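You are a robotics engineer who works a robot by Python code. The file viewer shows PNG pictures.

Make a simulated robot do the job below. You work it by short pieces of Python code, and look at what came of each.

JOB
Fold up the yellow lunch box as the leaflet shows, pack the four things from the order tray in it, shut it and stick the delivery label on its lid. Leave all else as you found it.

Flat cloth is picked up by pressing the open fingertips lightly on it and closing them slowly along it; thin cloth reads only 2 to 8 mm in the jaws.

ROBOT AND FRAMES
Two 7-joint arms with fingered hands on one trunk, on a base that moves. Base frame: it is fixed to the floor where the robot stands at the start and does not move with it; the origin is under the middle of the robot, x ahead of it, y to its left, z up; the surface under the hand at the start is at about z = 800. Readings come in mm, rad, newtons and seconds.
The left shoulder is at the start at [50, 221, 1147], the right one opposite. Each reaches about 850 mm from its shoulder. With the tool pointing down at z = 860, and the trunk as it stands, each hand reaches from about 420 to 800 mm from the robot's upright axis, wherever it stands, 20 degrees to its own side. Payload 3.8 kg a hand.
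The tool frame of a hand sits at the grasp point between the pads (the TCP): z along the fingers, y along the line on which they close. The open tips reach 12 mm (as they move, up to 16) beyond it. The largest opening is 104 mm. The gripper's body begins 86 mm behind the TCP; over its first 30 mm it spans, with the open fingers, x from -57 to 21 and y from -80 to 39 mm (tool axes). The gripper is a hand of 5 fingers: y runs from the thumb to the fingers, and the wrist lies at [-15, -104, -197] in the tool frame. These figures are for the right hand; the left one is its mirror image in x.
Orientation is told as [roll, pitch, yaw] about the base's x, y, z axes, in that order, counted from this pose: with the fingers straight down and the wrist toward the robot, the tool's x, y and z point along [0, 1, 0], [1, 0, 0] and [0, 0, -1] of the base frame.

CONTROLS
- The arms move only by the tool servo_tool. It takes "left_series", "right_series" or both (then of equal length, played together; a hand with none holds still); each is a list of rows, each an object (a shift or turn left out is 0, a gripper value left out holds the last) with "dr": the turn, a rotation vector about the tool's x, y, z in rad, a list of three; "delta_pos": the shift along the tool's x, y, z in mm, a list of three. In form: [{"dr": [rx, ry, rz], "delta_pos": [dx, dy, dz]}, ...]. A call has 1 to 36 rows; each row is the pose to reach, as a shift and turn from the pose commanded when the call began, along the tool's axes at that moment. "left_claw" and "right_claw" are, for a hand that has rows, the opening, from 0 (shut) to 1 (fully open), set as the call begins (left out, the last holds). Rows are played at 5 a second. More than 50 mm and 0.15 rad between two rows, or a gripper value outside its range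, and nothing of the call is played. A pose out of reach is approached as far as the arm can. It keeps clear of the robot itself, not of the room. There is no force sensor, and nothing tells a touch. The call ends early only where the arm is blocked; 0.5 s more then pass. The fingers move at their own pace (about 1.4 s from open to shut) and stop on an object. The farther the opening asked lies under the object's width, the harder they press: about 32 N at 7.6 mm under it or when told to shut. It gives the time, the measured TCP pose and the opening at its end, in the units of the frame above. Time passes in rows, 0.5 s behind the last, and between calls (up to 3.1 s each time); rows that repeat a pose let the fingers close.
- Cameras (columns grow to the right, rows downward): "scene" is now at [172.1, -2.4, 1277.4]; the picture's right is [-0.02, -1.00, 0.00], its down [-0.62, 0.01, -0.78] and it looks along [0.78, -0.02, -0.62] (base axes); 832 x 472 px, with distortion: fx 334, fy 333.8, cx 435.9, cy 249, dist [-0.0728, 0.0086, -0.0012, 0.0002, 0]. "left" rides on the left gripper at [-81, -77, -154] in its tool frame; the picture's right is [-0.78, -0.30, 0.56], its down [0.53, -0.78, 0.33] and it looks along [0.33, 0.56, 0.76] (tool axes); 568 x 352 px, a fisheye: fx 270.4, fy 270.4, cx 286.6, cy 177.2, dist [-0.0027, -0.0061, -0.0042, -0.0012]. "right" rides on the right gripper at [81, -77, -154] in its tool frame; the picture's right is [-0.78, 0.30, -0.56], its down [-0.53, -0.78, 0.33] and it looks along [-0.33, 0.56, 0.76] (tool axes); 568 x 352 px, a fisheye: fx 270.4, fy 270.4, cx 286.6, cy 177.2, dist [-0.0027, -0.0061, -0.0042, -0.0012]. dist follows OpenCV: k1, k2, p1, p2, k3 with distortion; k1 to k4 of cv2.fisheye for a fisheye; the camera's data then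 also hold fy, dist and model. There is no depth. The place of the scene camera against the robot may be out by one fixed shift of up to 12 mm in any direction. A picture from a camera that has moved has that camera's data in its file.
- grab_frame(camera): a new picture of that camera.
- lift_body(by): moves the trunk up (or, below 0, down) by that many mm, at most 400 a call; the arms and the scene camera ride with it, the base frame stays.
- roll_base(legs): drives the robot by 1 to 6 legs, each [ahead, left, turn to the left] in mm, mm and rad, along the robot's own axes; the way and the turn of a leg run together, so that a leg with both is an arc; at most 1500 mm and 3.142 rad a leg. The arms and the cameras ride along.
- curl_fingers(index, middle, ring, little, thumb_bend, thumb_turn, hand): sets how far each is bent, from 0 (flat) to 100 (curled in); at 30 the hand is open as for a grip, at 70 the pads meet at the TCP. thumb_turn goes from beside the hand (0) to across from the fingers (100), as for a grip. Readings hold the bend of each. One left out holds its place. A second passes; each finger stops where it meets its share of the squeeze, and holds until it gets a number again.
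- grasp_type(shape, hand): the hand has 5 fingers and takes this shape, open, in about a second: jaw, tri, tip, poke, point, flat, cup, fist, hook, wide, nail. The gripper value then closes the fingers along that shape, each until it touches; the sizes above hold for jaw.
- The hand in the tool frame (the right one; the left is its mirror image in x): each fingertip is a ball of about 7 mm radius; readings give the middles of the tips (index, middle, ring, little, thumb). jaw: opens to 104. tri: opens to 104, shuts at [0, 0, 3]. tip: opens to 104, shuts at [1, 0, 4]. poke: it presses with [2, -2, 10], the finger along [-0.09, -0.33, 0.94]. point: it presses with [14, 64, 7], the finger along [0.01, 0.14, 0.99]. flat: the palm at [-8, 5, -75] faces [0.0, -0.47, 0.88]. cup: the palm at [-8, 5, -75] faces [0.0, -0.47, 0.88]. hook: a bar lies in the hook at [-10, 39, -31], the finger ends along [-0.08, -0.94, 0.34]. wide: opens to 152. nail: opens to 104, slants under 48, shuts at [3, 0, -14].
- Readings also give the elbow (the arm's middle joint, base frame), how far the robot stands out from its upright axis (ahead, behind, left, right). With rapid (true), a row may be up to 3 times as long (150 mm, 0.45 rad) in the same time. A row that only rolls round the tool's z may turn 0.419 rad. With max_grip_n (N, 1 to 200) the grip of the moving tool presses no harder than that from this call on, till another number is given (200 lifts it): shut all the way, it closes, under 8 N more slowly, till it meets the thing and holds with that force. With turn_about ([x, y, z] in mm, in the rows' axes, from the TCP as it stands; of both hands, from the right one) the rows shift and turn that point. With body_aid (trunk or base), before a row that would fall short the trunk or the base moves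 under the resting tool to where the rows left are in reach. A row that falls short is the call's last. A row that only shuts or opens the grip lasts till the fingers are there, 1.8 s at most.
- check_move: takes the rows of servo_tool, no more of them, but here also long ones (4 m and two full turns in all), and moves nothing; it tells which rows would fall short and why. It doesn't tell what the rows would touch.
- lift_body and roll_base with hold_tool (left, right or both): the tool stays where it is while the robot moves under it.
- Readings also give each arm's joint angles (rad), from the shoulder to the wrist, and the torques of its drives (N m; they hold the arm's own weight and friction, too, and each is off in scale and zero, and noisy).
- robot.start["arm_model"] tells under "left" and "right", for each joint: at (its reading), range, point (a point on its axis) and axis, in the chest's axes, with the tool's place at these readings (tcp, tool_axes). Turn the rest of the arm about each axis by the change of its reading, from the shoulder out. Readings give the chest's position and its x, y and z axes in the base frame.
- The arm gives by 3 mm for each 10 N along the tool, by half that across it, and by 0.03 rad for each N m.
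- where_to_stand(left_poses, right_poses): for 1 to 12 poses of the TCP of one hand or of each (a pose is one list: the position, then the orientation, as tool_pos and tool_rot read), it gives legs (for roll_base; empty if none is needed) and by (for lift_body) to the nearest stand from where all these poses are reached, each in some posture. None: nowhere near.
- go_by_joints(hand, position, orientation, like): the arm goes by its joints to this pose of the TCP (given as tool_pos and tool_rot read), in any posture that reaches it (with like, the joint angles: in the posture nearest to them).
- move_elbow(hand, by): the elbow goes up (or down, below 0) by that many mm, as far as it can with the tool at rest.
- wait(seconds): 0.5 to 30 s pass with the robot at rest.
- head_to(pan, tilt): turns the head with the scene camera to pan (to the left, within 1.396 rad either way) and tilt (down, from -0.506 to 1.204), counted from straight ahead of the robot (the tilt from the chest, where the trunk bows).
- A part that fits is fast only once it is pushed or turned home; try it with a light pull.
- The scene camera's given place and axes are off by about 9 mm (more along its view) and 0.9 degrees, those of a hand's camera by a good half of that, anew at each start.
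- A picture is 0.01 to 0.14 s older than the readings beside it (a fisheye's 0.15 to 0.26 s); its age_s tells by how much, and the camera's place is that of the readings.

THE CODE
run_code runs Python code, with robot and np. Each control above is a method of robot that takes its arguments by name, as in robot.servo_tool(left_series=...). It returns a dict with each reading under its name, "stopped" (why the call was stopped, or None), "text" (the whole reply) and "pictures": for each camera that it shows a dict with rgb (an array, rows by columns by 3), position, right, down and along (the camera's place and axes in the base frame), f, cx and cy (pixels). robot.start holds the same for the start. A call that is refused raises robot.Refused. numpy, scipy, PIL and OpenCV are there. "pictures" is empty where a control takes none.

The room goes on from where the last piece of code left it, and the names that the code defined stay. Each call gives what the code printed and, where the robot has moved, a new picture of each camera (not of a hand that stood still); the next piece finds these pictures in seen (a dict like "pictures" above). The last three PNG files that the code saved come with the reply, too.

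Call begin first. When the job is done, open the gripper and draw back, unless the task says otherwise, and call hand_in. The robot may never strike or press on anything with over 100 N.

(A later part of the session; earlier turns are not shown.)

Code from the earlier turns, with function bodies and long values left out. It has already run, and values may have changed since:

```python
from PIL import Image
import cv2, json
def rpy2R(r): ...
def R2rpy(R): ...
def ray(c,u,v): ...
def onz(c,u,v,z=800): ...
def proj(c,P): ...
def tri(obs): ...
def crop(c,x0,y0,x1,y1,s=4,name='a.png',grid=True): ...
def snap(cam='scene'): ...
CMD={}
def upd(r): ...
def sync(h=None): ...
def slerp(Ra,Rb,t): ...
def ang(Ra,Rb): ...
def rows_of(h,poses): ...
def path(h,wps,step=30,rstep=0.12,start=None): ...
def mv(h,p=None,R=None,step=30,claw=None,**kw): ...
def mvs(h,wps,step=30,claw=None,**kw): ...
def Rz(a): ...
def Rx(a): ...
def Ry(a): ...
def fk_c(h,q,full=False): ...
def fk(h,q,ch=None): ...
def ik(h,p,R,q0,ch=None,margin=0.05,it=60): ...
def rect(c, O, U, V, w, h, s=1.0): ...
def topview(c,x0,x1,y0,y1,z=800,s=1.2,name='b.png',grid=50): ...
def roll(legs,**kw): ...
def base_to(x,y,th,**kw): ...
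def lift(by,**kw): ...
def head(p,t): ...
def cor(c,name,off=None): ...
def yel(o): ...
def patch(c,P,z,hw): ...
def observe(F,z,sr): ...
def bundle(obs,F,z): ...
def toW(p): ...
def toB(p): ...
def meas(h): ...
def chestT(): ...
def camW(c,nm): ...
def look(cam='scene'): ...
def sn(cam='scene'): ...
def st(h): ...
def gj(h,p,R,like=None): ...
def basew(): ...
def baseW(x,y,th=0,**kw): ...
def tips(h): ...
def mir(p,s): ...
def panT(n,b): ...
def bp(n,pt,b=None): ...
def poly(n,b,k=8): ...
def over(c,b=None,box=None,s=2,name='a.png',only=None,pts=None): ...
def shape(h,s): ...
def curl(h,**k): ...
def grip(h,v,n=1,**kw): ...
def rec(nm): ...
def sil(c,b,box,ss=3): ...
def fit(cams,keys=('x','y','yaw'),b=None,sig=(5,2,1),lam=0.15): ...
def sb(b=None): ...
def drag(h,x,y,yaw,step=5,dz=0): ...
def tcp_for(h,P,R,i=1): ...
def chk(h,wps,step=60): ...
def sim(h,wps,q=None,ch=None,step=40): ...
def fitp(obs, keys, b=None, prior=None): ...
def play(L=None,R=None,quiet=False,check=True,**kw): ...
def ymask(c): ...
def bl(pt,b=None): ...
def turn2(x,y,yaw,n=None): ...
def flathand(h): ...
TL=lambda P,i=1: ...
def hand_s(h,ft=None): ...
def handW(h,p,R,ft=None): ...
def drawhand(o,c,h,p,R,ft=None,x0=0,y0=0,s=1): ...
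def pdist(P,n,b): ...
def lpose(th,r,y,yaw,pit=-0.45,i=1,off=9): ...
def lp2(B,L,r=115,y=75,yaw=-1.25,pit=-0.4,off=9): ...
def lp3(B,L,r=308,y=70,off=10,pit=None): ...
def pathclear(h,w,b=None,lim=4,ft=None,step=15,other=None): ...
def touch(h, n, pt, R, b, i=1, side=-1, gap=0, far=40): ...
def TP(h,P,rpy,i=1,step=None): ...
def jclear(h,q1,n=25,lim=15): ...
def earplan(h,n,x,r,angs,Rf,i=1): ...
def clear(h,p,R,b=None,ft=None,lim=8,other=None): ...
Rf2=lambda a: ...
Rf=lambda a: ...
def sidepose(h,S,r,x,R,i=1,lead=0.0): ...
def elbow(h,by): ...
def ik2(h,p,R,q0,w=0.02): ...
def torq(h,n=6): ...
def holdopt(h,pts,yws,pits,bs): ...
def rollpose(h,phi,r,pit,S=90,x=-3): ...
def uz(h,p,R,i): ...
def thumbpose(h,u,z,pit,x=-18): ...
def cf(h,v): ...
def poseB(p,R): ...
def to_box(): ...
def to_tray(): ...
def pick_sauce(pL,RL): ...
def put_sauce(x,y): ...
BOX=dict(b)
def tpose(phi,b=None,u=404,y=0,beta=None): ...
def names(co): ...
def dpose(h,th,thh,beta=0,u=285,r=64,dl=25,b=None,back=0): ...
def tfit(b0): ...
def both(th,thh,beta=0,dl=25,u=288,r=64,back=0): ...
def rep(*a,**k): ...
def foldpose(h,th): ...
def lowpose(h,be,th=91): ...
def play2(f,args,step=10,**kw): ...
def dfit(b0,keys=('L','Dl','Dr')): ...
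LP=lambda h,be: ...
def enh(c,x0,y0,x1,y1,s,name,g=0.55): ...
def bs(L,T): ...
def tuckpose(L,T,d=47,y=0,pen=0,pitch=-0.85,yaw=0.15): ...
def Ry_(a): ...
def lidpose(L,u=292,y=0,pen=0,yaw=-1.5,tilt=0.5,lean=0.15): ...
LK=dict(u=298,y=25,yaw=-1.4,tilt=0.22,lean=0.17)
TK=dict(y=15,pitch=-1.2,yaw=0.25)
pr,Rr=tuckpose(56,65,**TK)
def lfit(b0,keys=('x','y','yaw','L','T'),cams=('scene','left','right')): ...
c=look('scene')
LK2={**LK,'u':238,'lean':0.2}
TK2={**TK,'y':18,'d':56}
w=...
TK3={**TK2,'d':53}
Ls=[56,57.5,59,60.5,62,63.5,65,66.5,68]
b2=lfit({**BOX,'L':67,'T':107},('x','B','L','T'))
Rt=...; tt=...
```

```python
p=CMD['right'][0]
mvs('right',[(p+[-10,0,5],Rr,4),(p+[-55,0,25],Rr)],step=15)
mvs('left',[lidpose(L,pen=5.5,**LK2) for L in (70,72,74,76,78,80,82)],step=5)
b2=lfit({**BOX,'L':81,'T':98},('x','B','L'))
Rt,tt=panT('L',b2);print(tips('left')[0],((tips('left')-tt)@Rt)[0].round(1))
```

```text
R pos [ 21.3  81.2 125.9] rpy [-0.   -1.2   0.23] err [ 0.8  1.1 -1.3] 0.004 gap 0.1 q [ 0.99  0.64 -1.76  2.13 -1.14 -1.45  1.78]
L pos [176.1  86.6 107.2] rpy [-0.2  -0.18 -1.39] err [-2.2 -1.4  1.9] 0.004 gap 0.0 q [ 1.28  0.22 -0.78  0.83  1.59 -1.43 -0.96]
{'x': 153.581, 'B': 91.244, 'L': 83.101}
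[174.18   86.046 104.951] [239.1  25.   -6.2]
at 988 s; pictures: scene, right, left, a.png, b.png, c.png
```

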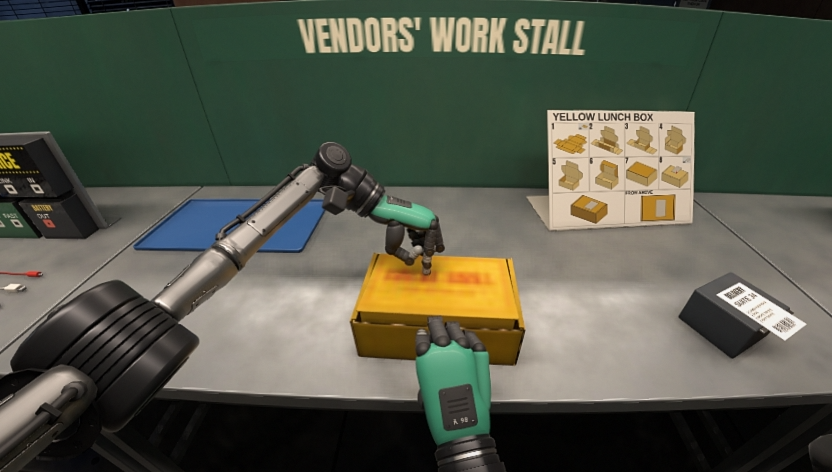

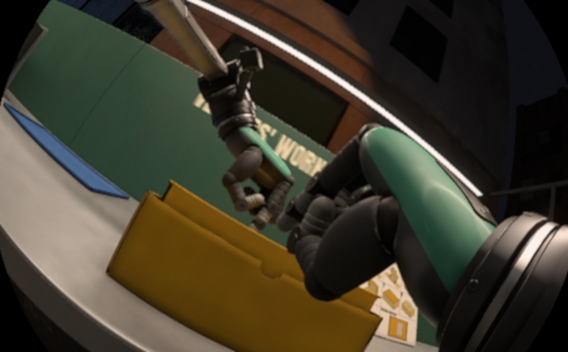

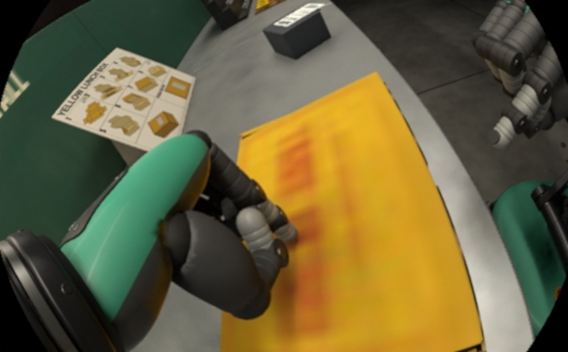

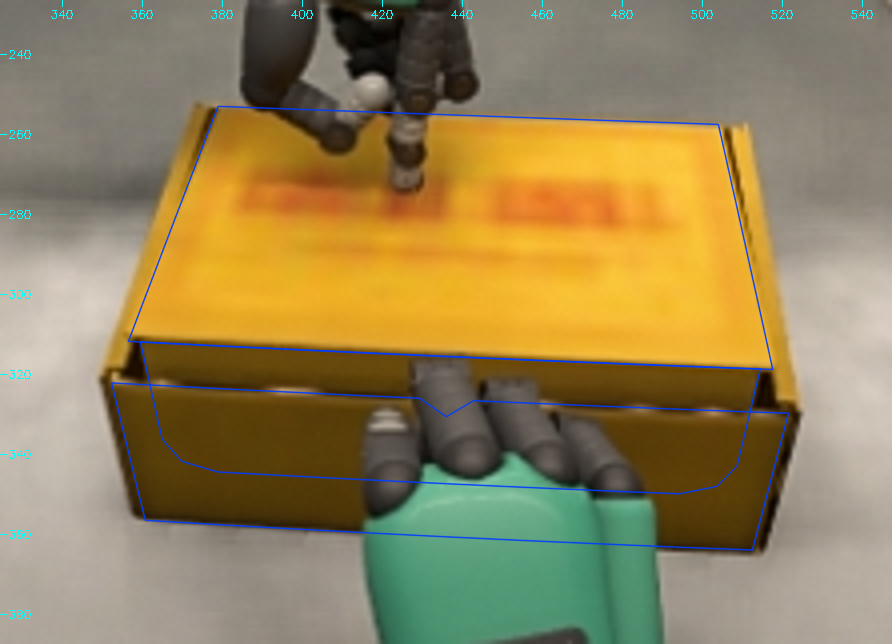

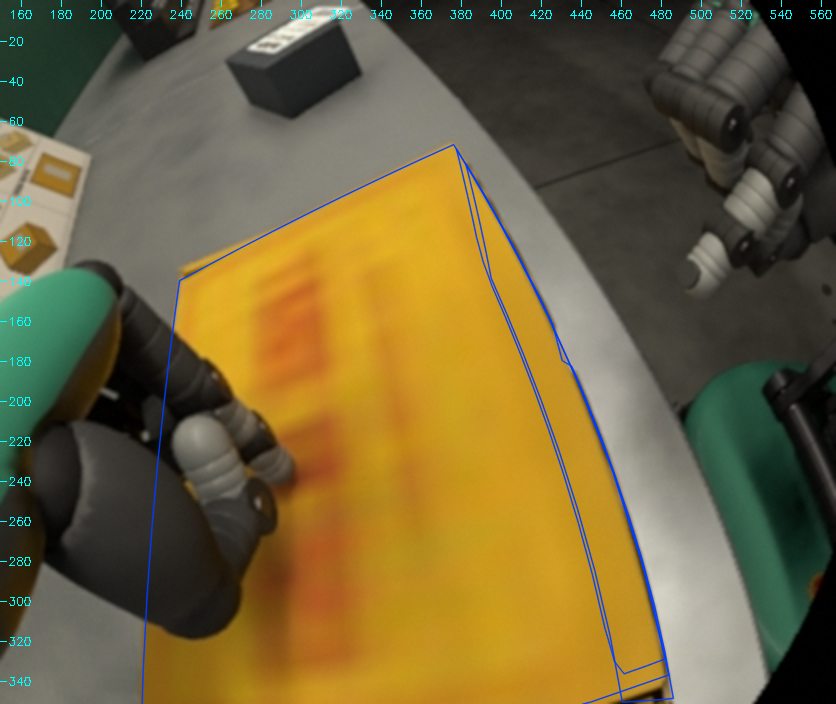

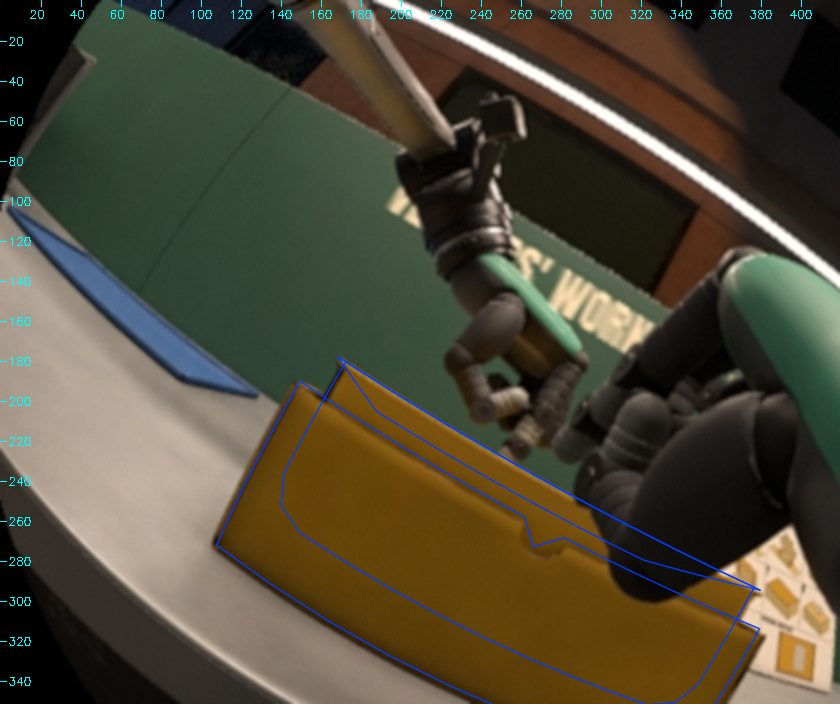

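```python
mvs('left',[lidpose(L,pen=5.5,**LK2) for L in (84,86,87.5,88.5,88.5,88.5)],step=5)
b2=lfit({**BOX,'L':89,'T':90},('x','B','L'))
enh(look('right'),90,140,300,330,5,'d.png',0.6)
print(bp('L',(341,0),b2),bp('F',(-173.2,20),b2))
p,R=CMD['left']
mvs('left',[(p+[0,0,12],R,3),(p+[-10,40,70],R)],step=20)
upd(robot.wait(seconds=3))
b2=lfit({**BOX,'L':88,'T':90},('x','y','yaw','B','L'))
print(bp('L',(341,0),b2),bp('F',(-173.2,20),b2))
```

```text
L pos [174.8  84.8 101.2] rpy [-0.2  -0.18 -1.4 ] err [-1.8 -1.8  3.4] 0.003 gap 0.0 q [ 1.27  0.22 -0.78  0.84  1.59 -1.42 -0.97]
{'x': 154.83, 'B': 91.863, 'L': 95.434}
[72.185 64.777 71.395] [68.59  84.919 90.47 ]
L pos [164.5 125.9 168.6] rpy [-0.2  -0.18 -1.39] err [-2.1 -0.7  0.8] 0.005 gap 0.0 q [ 1.31  0.35 -0.75  1.    1.65 -1.52 -0.85]
{'x': 155.543, 'y': 60.976, 'yaw': -0.041, 'B': 92.331, 'L': 95.042}
[72.203 64.374 71.15 ] [69.414 84.505 90.47 ]
at 995 s; pictures: scene, left, a.png, b.png, c.png
```

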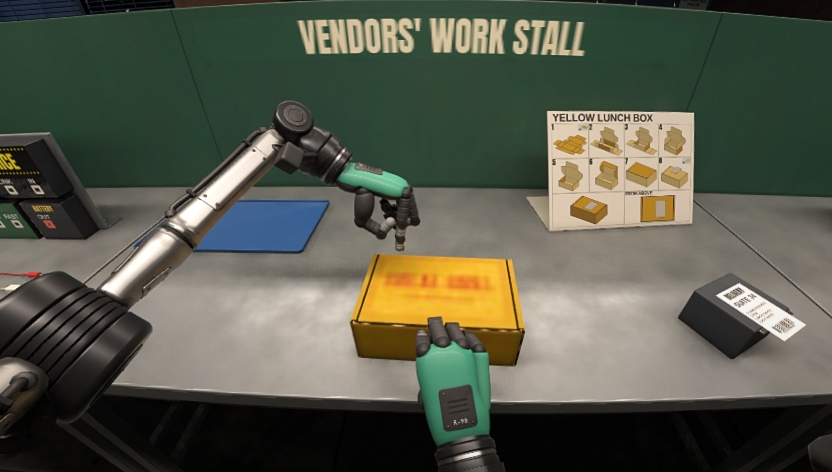

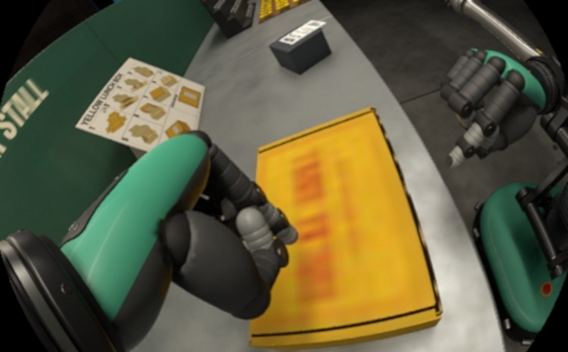

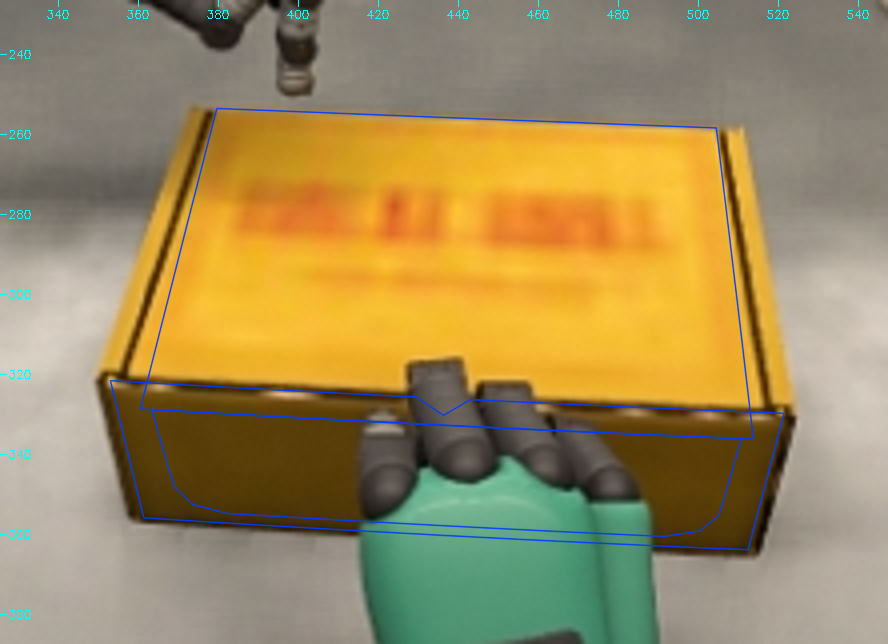

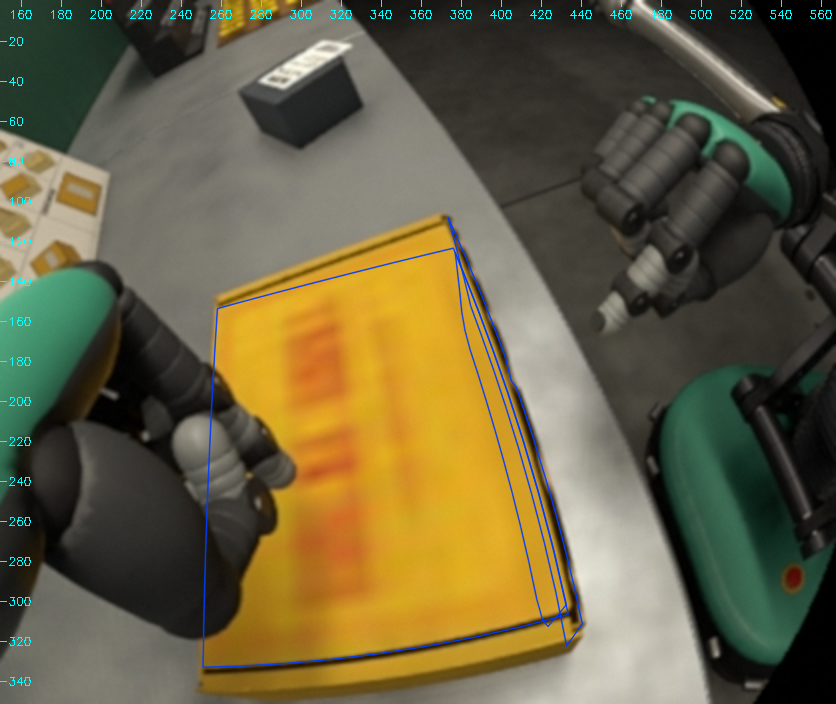

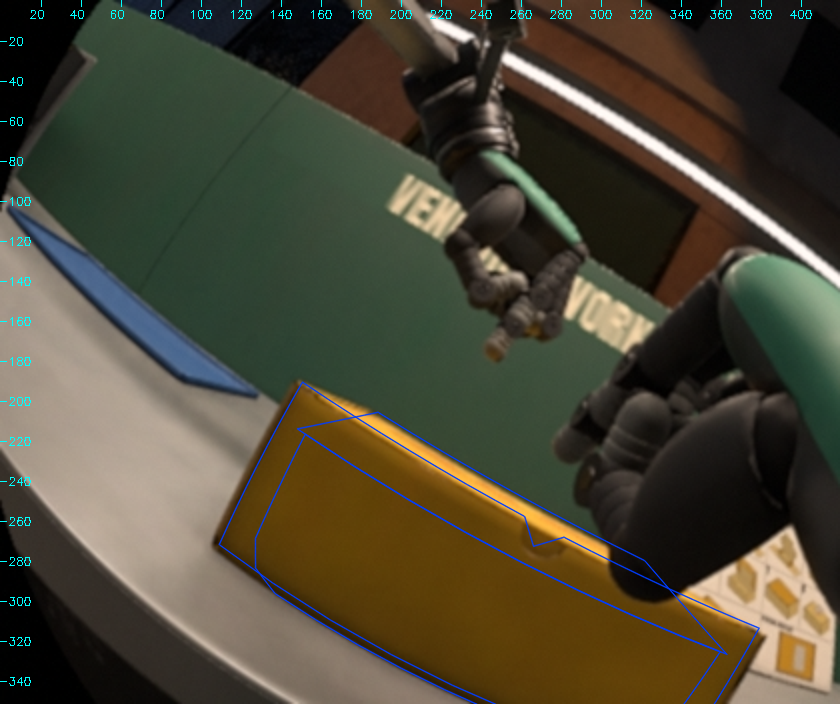

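```python
BOX.update(x=153.8,y=61.5,yaw=-0.038,B=90.5,L=89.5,T=90,Dl=88,Dr=88)
wl=[(np.array([120,260,230.]),rpy2R([0,-0.1,-0.8])),(np.array([20,330,240.]),rpy2R([0,-0.1,-0.3]))]
wr=[(np.array([30,20,230.]),rpy2R([0,-0.8,0.25])),(np.array([40,-190,270.]),rpy2R([0,-0.25,0.2]))]
print(chk('left',wl),chk('right',wr),pathclear('left',wl,lim=20),pathclear('right',wr,lim=20))
play(L=path('left',wl,30),R=path('right',wr,30))
shape('right','tri')
baseW(-450,-200,0);head(-0.25,0.55)
c=look('scene');crop(c,0,0,832,472,2,'a.png')
```

```text
every row is in reach [6 rows] right hand would fall short: row 2, 3, 4, 5, 6 (row 2: joint 4 at its end (1 is at the shoulder); short by 24.0 mm and 0.087 rad; another posture of the arm reaches the last pose; with body_aid the robot looks for a place from which the rows are in reach) [6 rows] {} {}
Traceback (most recent call last):
  File "code171", line 6, in <module>
    play(L=path('left',wl,30),R=path('right',wr,30))
    ~~~~^^^^^^^^^^^^^^^^^^^^^^^^^^^^^^^^^^^^^^^^^^^^
  File "code34", line 12, in play
    if 'every row is in reach' not in t: raise RuntimeError(f'PRECHECK [{n} rows] '+'\n'.join(l for l in t.split('\n') if 'fingertips' not in l))
                                         ^^^^^^^^^^^^^^^^^^^^^^^^^^^^^^^^^^^^^^^^^^^^^^^^^^^^^^^^^^^^^^^^^^^^^^^^^^^^^^^^^^^^^^^^^^^^^^^^^^^^^^^^
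RuntimeError: PRECHECK [12 rows] right hand would fall short: row 4, 5, 6, 7, 8, 9, 10, 11, 12 (row 4: joint 4 at its end (1 is at the shoulder); short by 24.0 mm and 0.087 rad; another posture of the arm reaches the last pose; with body_aid the robot looks for a place from which the rows are in reach)
at 995 s; pictures: scene
```

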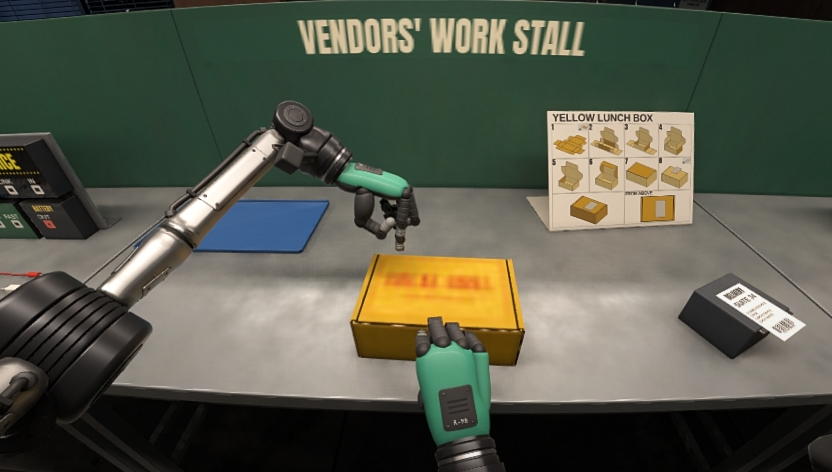

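```python
mvs('left',wl,step=30)
wr=[(np.array([50,70,190.]),rpy2R([0,-1.0,0.25])),(np.array([130,-20,240.]),rpy2R([0,-0.6,0.25])),(np.array([100,-200,270.]),rpy2R([0,-0.25,0.2]))]
print(chk('right',wr),pathclear('right',wr,lim=20))
mvs('right',wr,step=30)
shape('right','tri')
baseW(-470,-200,0);head(-0.25,0.55)
c=look('scene');crop(c,0,0,832,472,2,'a.png')
```

```text
L pos [ 16.1 329.  241.7] rpy [ 0.  -0.1 -0.3] err [-3.9 -1.   1.7] 0.003 gap 0.0 q [ 0.85  1.56 -0.43  2.31  1.41 -1.12  0.51]
every row is in reach [9 rows] {}
R pos [ 100.3 -200.3  268.3] rpy [ 0.   -0.25  0.2 ] err [ 0.3 -0.3 -1.7] 0.006 gap 0.1 q [ 1.6   1.39 -1.18  2.12  1.22 -1.04  0.61]
[] None [-16.8, -28.8, 0.149]
base [-472.769 -192.906    0.005]
at 1007 s; pictures: scene, right, left, a.png
```

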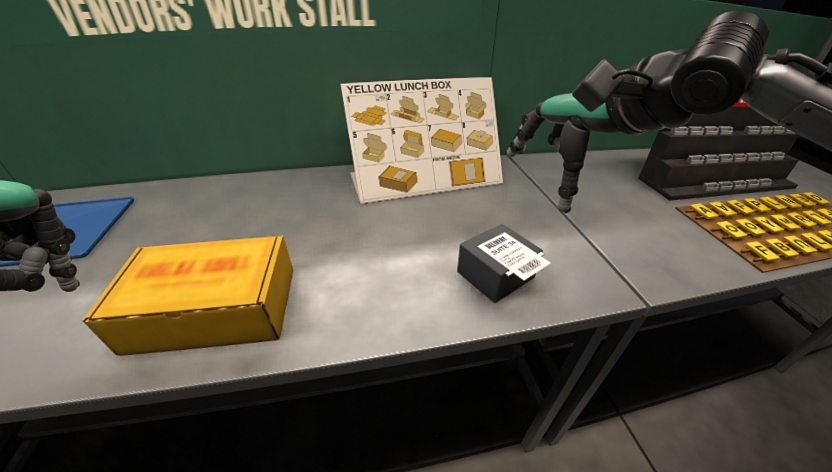

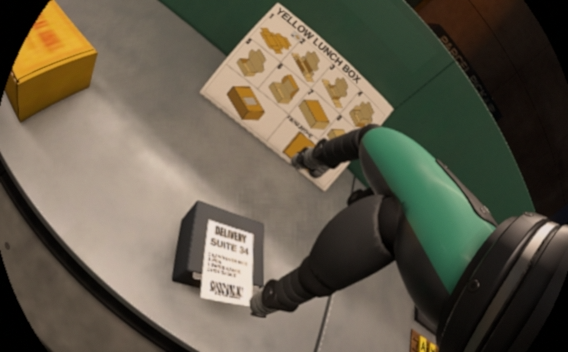

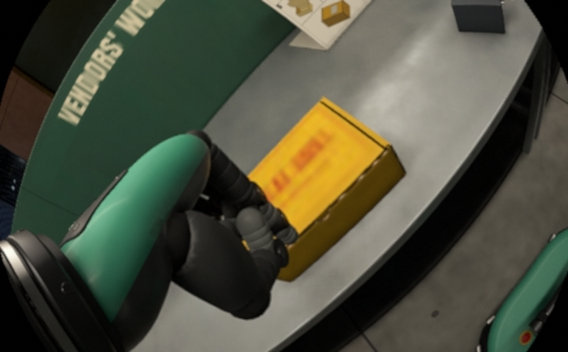

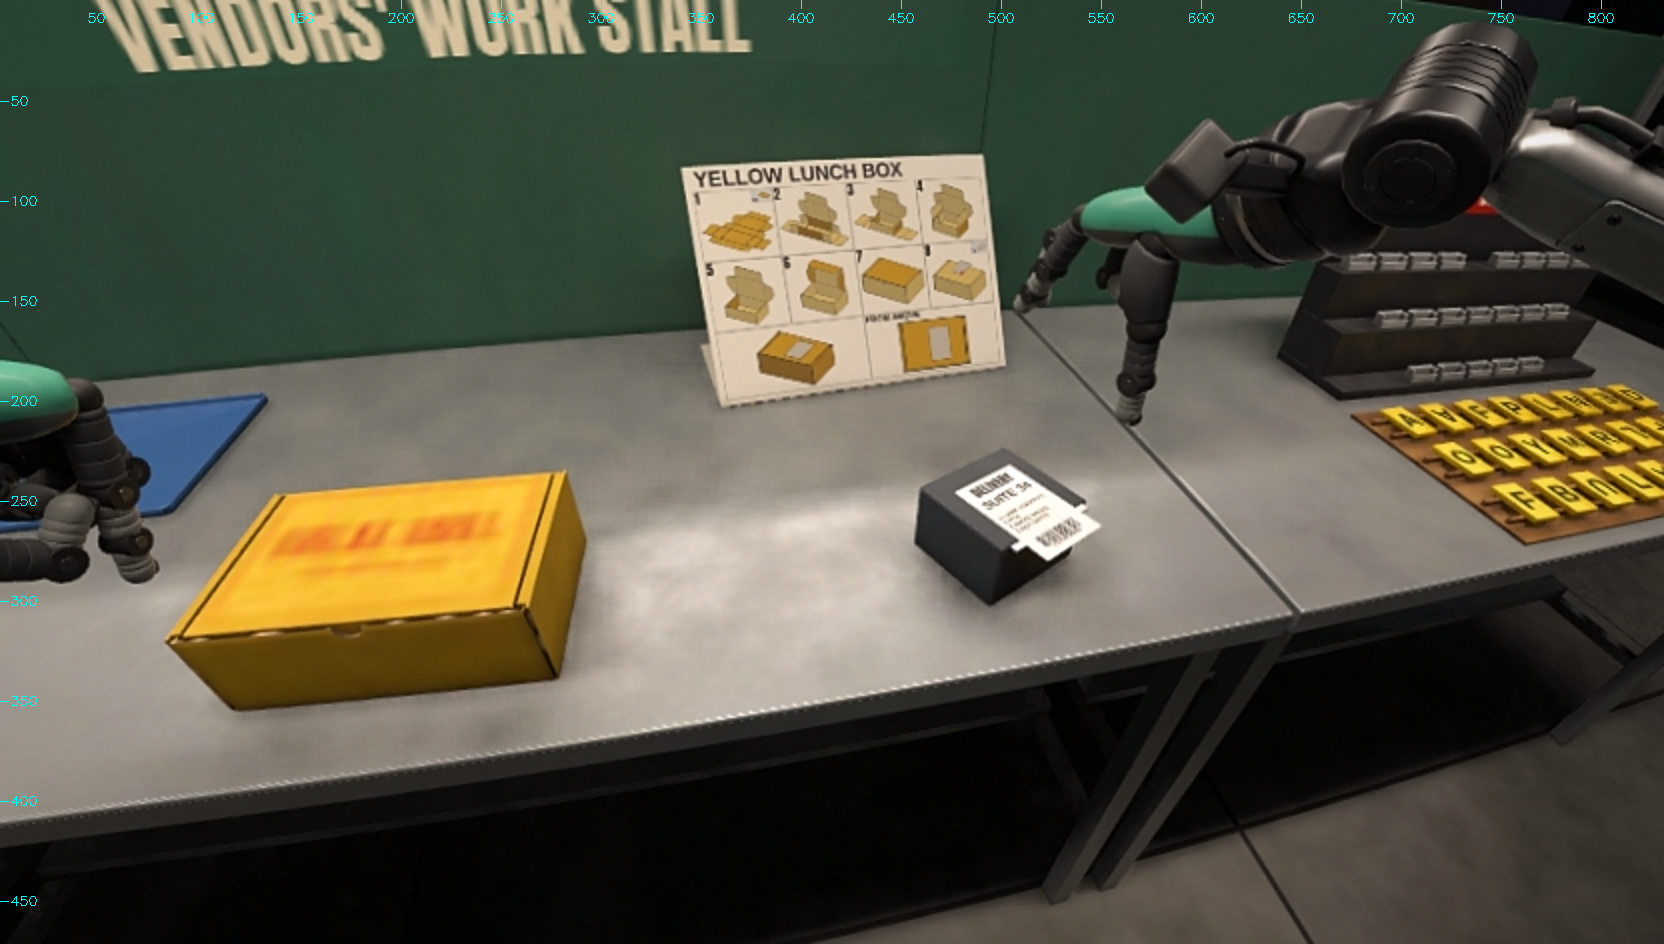

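```python
c=look('scene');cr=look('right')
enh(c,450,215,560,310,10,'a.png',0.6);enh(cr,160,190,280,320,8,'b.png',0.6)
```

```text
at 1007 s; pictures: a.png, b.png
```

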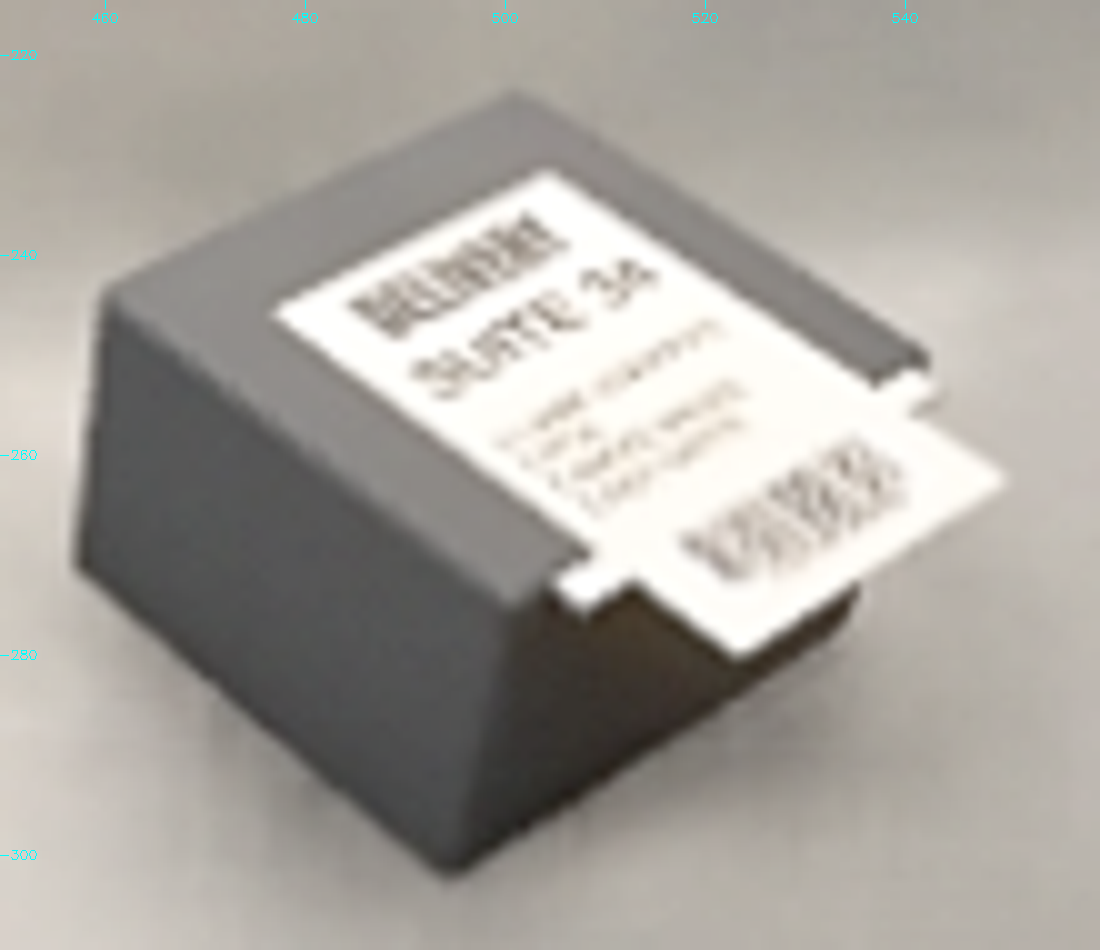

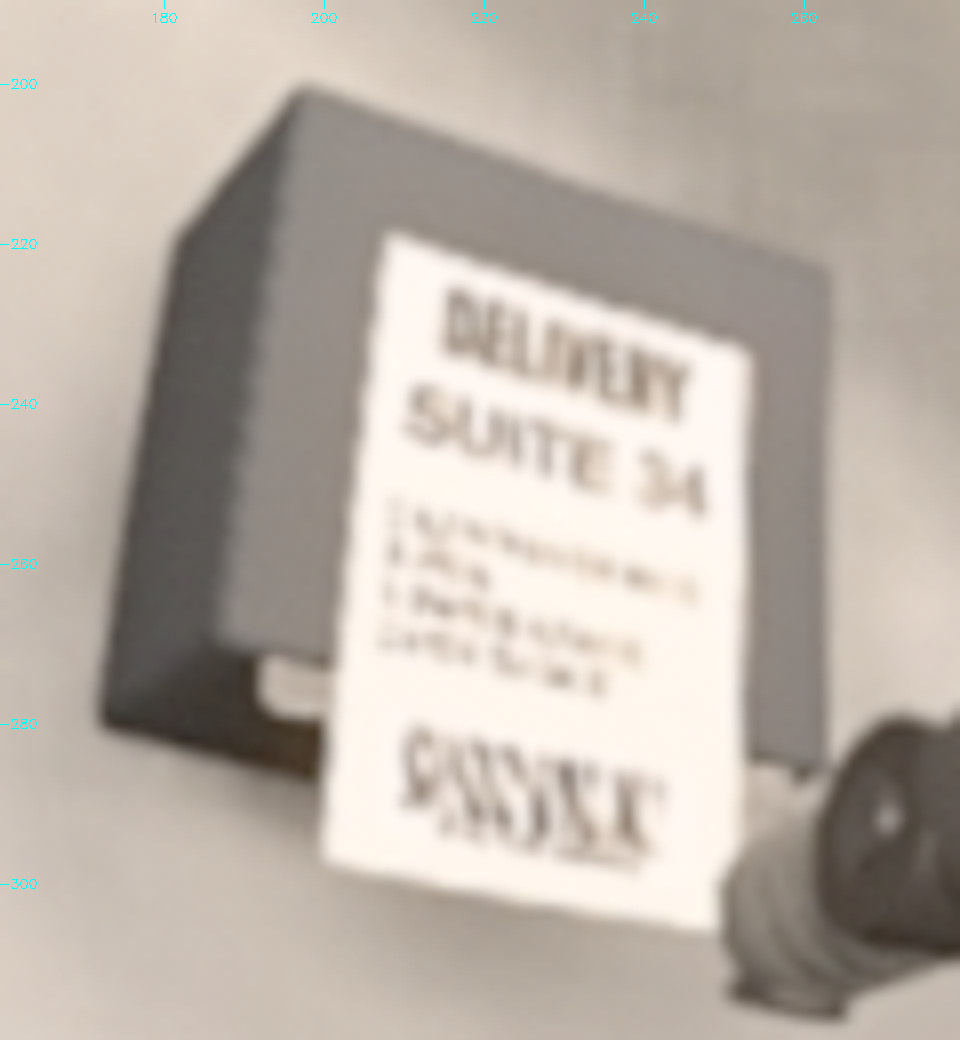

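```python
A=lambda x,y:(450+x/10-.5,215+y/10-.5);Bq=lambda x,y:(160+x/8-.5,190+y/8-.5)
PTS={'lab_bl':(A(272,316),Bq(386,231)),'lab_br':(A(547,170),Bq(753,352)),'lab_fl':(A(738,660),Bq(323,862)),'lab_fr':(A(1008,482),Bq(742,935)),
'top_bl':(A(103,292),Bq(302,82)),'top_br':(A(512,87),Bq(832,270)),'top_fl':(A(512,610),Bq(218,642)),'top_fr':(A(932,357),Bq(828,770)),
'bot_bl':(A(75,570),Bq(175,240)),'bot_fl':(A(452,884),Bq(98,725)),'bar_l':(A(583,612),Bq(262,712))}
DP={}
for k,(a,b_) in PTS.items():
    P,r=tri([(c,*a),(cr,*b_)]);DP[k]=P;print(k,P.round(1),r)
for a,b_ in(('lab_bl','lab_br'),('lab_fl','lab_fr'),('lab_bl','lab_fl'),('lab_br','lab_fr'),('top_bl','top_fl'),('top_bl','top_br')):
    d=DP[a]-DP[b_];print(a,b_,np.linalg.norm(d).round(1),np.arctan2(d[1],d[0]).round(3),d[2].round(1))
```

```text
lab_bl [ 153.5 -428.    75.9] [[-0.1, -0.1], [0.0, 0.2]]
lab_br [ 187.  -498.6   76.6] [[0.2, 0.1], [-0.0, -0.3]]
lab_fl [  49.6 -478.    74.8] [[0.1, 0.0], [-0.0, -0.1]]
lab_fr [  82.9 -547.9   74.8] [[0.3, 0.1], [-0.2, -0.3]]
top_bl [ 167.8 -399.    74.5] [[-0.0, -0.0], [-0.0, 0.1]]
top_br [ 221.6 -506.1   72. ] [[0.4, 0.3], [-0.1, -0.6]]
top_fl [  70.7 -445.2   72.8] [[0.1, 0.0], [-0.0, -0.1]]
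top_fr [ 122.1 -551.8   72.5] [[-0.3, -0.1], [0.2, 0.3]]
bot_bl [ 168.2 -399.4    1.3] [[-0.1, -0.0], [0.0, 0.1]]
bot_fl [  71.6 -445.2    1.4] [[-0.3, -0.1], [0.1, 0.3]]
bar_l [  65.  -456.3   75.3] [[0.5, 0.2], [-0.2, -0.6]]
lab_bl lab_br 78.1 2.014 -0.7
lab_fl lab_fr 77.4 2.015 0.0
lab_bl lab_fl 115.2 0.448 1.1
lab_br lab_fr 115.2 0.442 1.8
top_bl top_fl 107.5 0.444 1.7
top_bl top_br 119.9 2.036 2.5
at 1007 s; pictures: none, as the robot has not moved
```

```python
grip('right',0.0,1)
baseW(-420,-260,0)
Rv=rpy2R([0,-0.35,0.15]);w=[(np.array([320,-480,190.]),Rv)]
print(chk('right',w),pathclear('right',w,lim=20))
mvs('right',w,step=30)
cr=look('right');crop(cr,100,0,440,240,4,'a.png')
```

```text
[] None [48.8, -87.7, 0.14]
base [-416.307 -260.617   -0.004]
every row is in reach [4 rows] {}
R pos [ 321.4 -479.2  190.5] rpy [-0.   -0.35  0.15] err [1.4 0.8 0.5] 0.003 gap 0.2 q [ 1.5   0.74 -1.27  1.32  0.92 -0.78  0.55]
at 1018 s; pictures: scene, right, left, a.png
```

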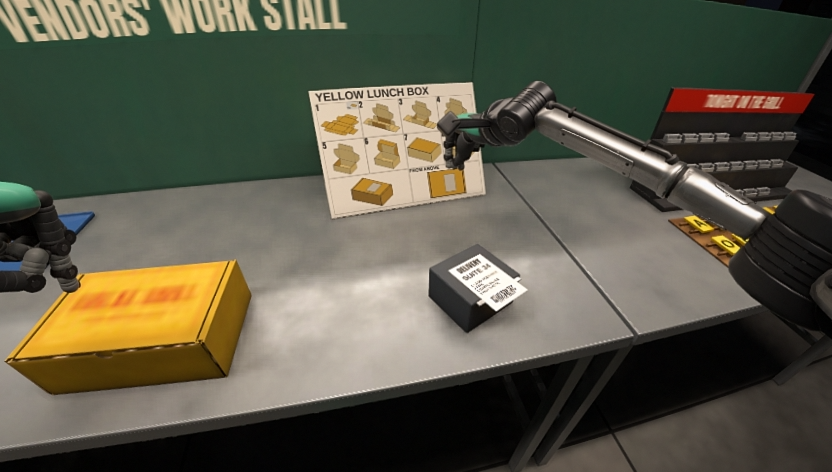

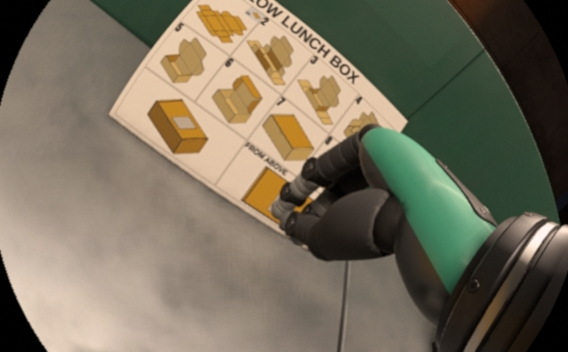

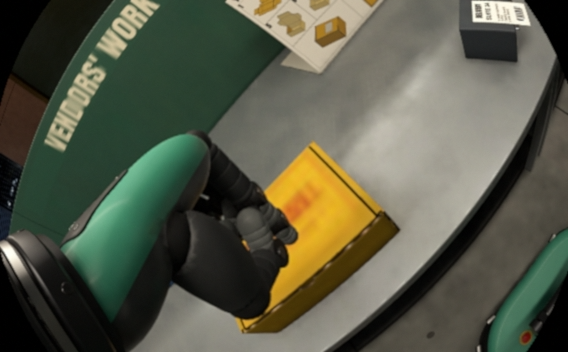

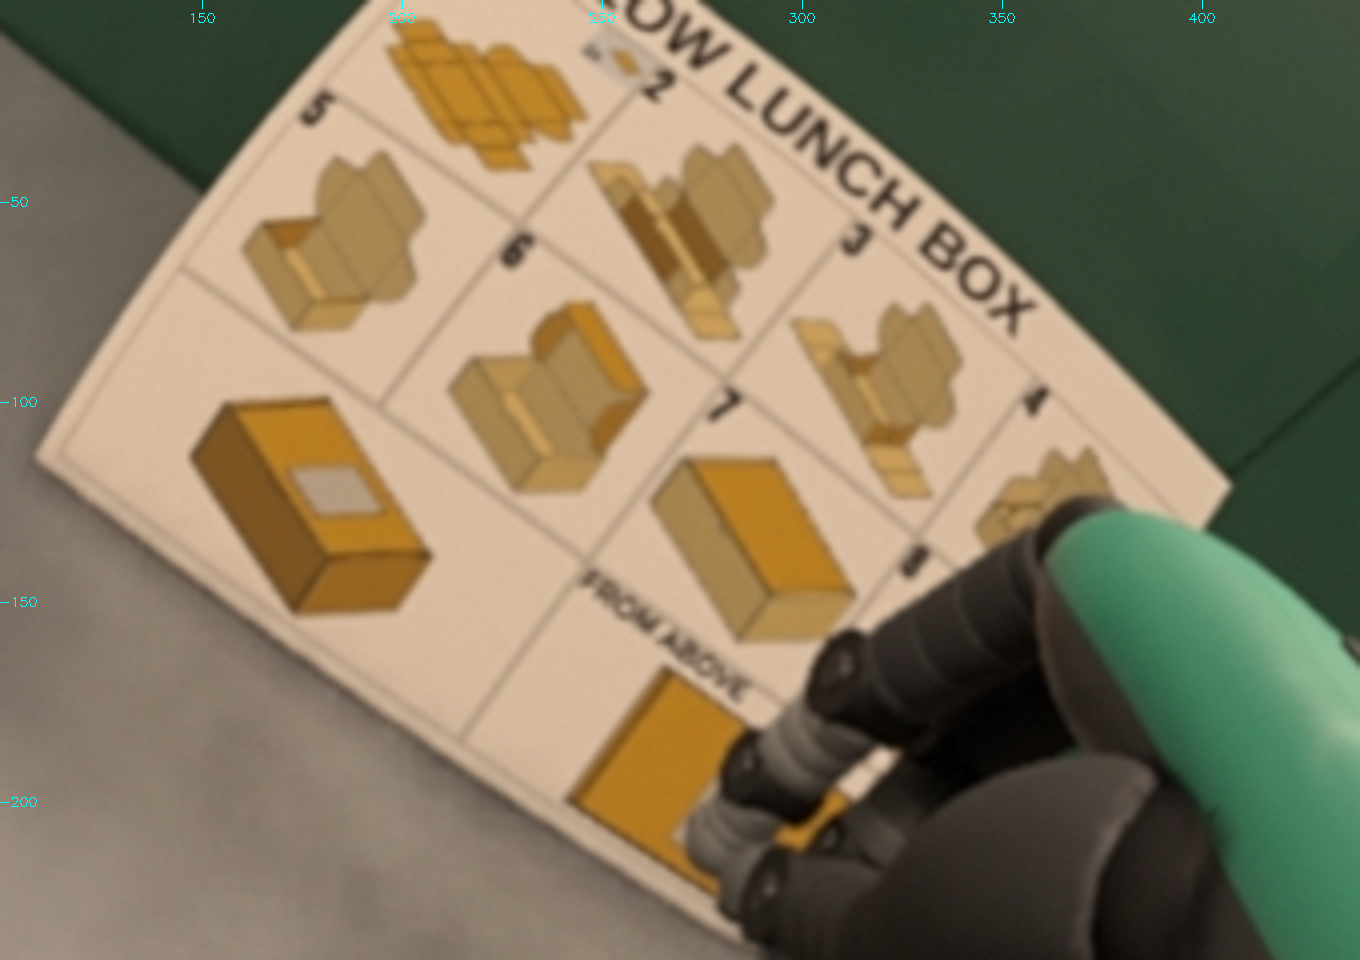

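```python
Rv=rpy2R([0,-0.2,-0.12]);w=[(np.array([335,-560,140.]),Rv)]
print(chk('right',w),pathclear('right',w,lim=20))
mvs('right',w,step=30)
cr=look('right');crop(cr,140,20,380,220,5,'a.png')
```

```text
every row is in reach [2 rows] {}
R pos [ 334.1 -559.3  140.3] rpy [ 0.   -0.21 -0.12] err [-0.9  0.7  0.3] 0.006 gap 0.2 q [ 1.51  0.68 -1.31  1.07  0.9  -0.87  0.64]
at 1019 s; pictures: scene, right, a.png
```

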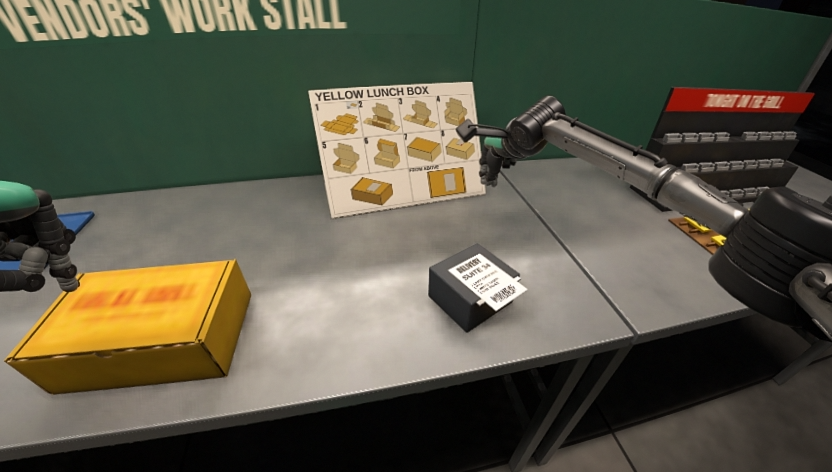

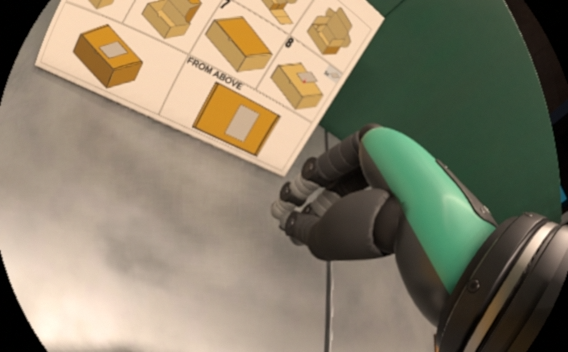

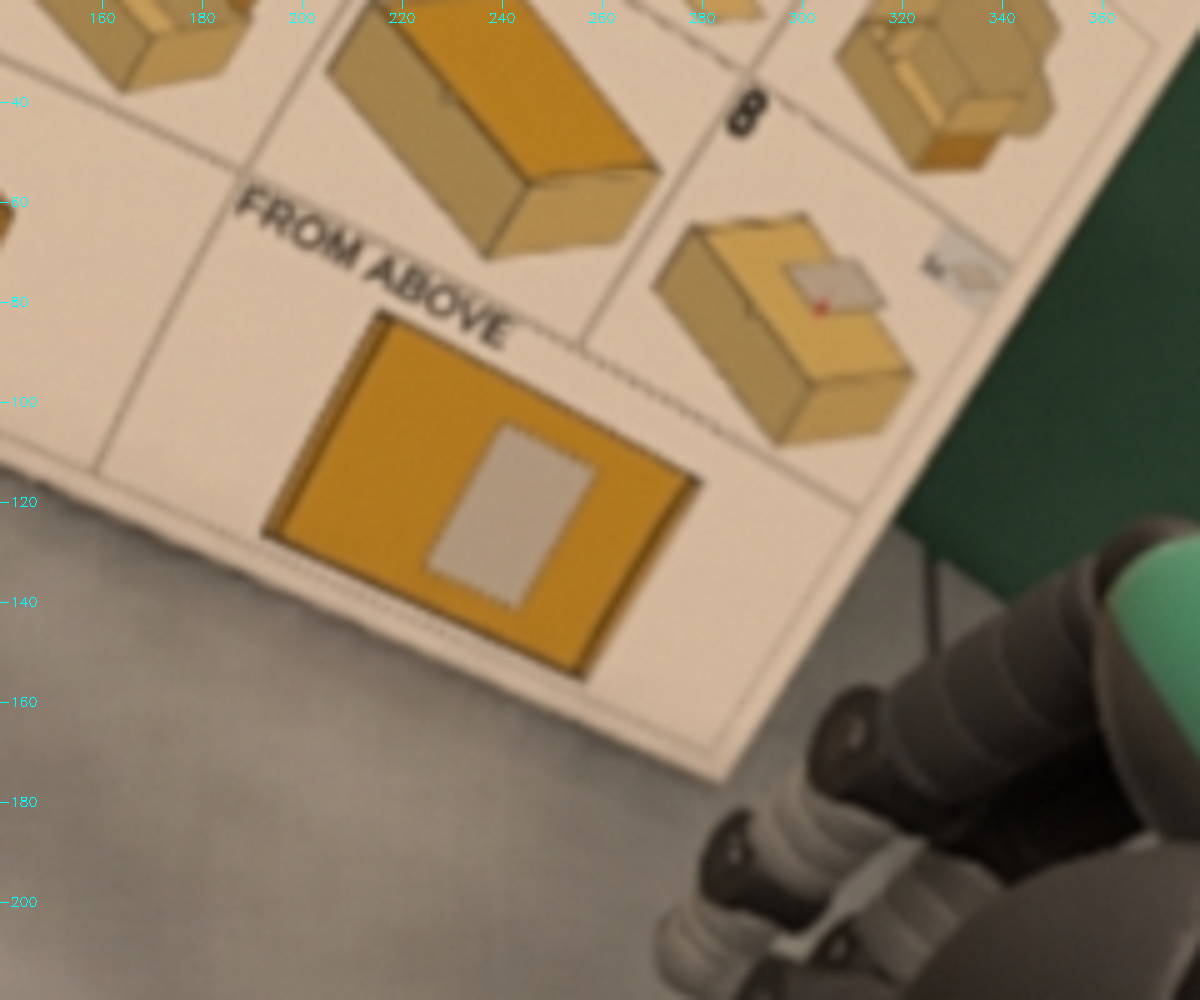

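```python
Cq=lambda x,y:(140+x/5-.5,20+y/5-.5)
def und(c,uv):
    d=np.array([ray(c,*p) for p in uv]);M=np.stack([c['right'],c['down'],c['along']]);e=d@M.T;return (e[:,:2]/e[:,2:]).astype(np.float32)
cor=[Cq(380,310),Cq(704,483),Cq(581,681),Cq(261,533)] # back-left, back-right, front-right, front-left
tgt=np.float32([[86,130],[86,-130],[-86,-130],[-86,130]])
Hm=cv2.getPerspectiveTransform(und(cr,cor),tgt)
lab=[Cq(505,421),Cq(598,468),Cq(518,610),Cq(425,567)]
Lm=cv2.perspectiveTransform(und(cr,lab)[None],Hm)[0];print(Lm.round(1),Lm.mean(0))
# rectified picture
g=np.stack(np.meshgrid(np.arange(160,-160,-1/3),np.arange(110,-110,-1/3)),-1)[...,::-1].astype(np.float32)
n=cv2.perspectiveTransform(g.reshape(1,-1,2),np.linalg.inv(Hm))[0]
P=np.array(cr['position'])+300*(n[:,:1]*np.array(cr['right'])+n[:,1:]*np.array(cr['down'])+np.array(cr['along']))
uv=proj(cr,P).astype(np.float32).reshape(g.shape)
im=cv2.remap(cr['rgb'],uv[...,0],uv[...,1],cv2.INTER_CUBIC)
for x in range(-80,81,20):
    for y in range(-120,121,20): cv2.circle(im,(int((160-y)*3),int((110-x)*3)),2,(0,0,255) if x*y else (255,0,0),-1)
Image.fromarray(im).save('a.png')
```

```text
[[ 58.3  17.6]
 [ 59.4 -56.8]
 [-57.7 -60. ]
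 [-58.5  15.4]] [  0.388 -20.964]
at 1019 s; pictures: a.png
```

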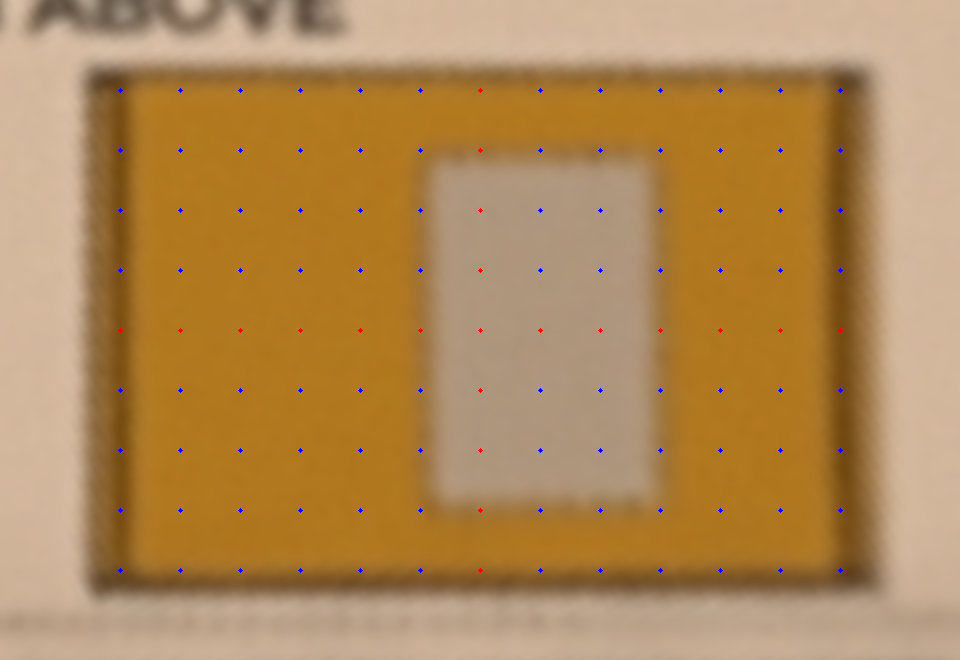

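```python
mvs('right',[(np.array([170,-500,230.]),rpy2R([0,-0.5,0.3]))],step=30)
baseW(-560,-390,0);head(-0.2,0.6)
grip('right',0.28,1)
psi=0.445;eh=np.array([np.cos(psi),np.sin(psi),0]);LF=(DP['lab_fl']+DP['lab_fr'])/2;LF[2]=75.3
def labpose(gam,dep=12,back=0):
    R=rpy2R([0,-np.radians(90-gam),psi]);return LF+eh*(dep-back)-R@np.array([0,0,3.5]),R
for gam in(8,14,20):
    p,R=labpose(gam);o={k:v for k,v in clear('right',p,R,lim=30).items() if not k.startswith('disp')}
    q,e,a_,el=ik2('right',p,R,[0.0,0.3,-0.3,1.9,-0.6,-0.7,1.8]);print(gam,p.round(),o,q.round(2),e,a_,el)
pg,Rg=labpose(14,back=60)
q,e,a_,el=ik2('right',pg+[0,0,20],Rg,[0.0,0.3,-0.3,1.9,-0.6,-0.7,1.8]);print(q.round(2),e,a_,el,jclear('right',q))
print(chk('right',[(pg+[0,0,60],Rg),(pg,Rg),labpose(14)]))
print(st('right'))
```

```text
R pos [ 167.5 -499.4  231. ] rpy [ 0.  -0.5  0.3] err [-2.5  0.6  1. ] 0.006 gap 0.2 q [ 1.4   1.33 -1.21  2.06  0.88 -0.64  0.72]
[] None [-73.1, -237.8, 0.136]
base [-558.499 -391.655   -0.008]
8 [  74. -509.   76.] {'table:wrist': 28} [ 0.31  0.01 -0.02  1.3  -0.57  0.74  0.68] 0.4 0.002 [-433. -615.   63.]
14 [  74. -509.   76.] {} [ 0.28  0.06 -0.06  1.42 -0.65  0.58  0.8 ] 0.3 0.002 [-442. -627.   61.]
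20 [  74. -509.   76.] {} [ 0.26  0.14 -0.12  1.51 -0.75  0.42  0.96] 0.3 0.001 [-447. -648.   62.]
[ 0.08  0.14 -0.03  1.69 -0.68  0.53  0.91] 0.2 0.001 [-498. -650.   55.] ({}, array([209., 225., 241., 250., 218., 179., 129.,  70.,   3.]))
every row is in reach [6 rows]
R pos [  25.8 -627.6  230.5] rpy [ 0.  -0.5  0.3] err [ 0.4  0.7 -0.6] 0.000 gap 30.5 q [ 1.4   1.33 -1.21  2.06  0.88 -0.64  0.72]
at 1025 s; pictures: scene, right, left
```

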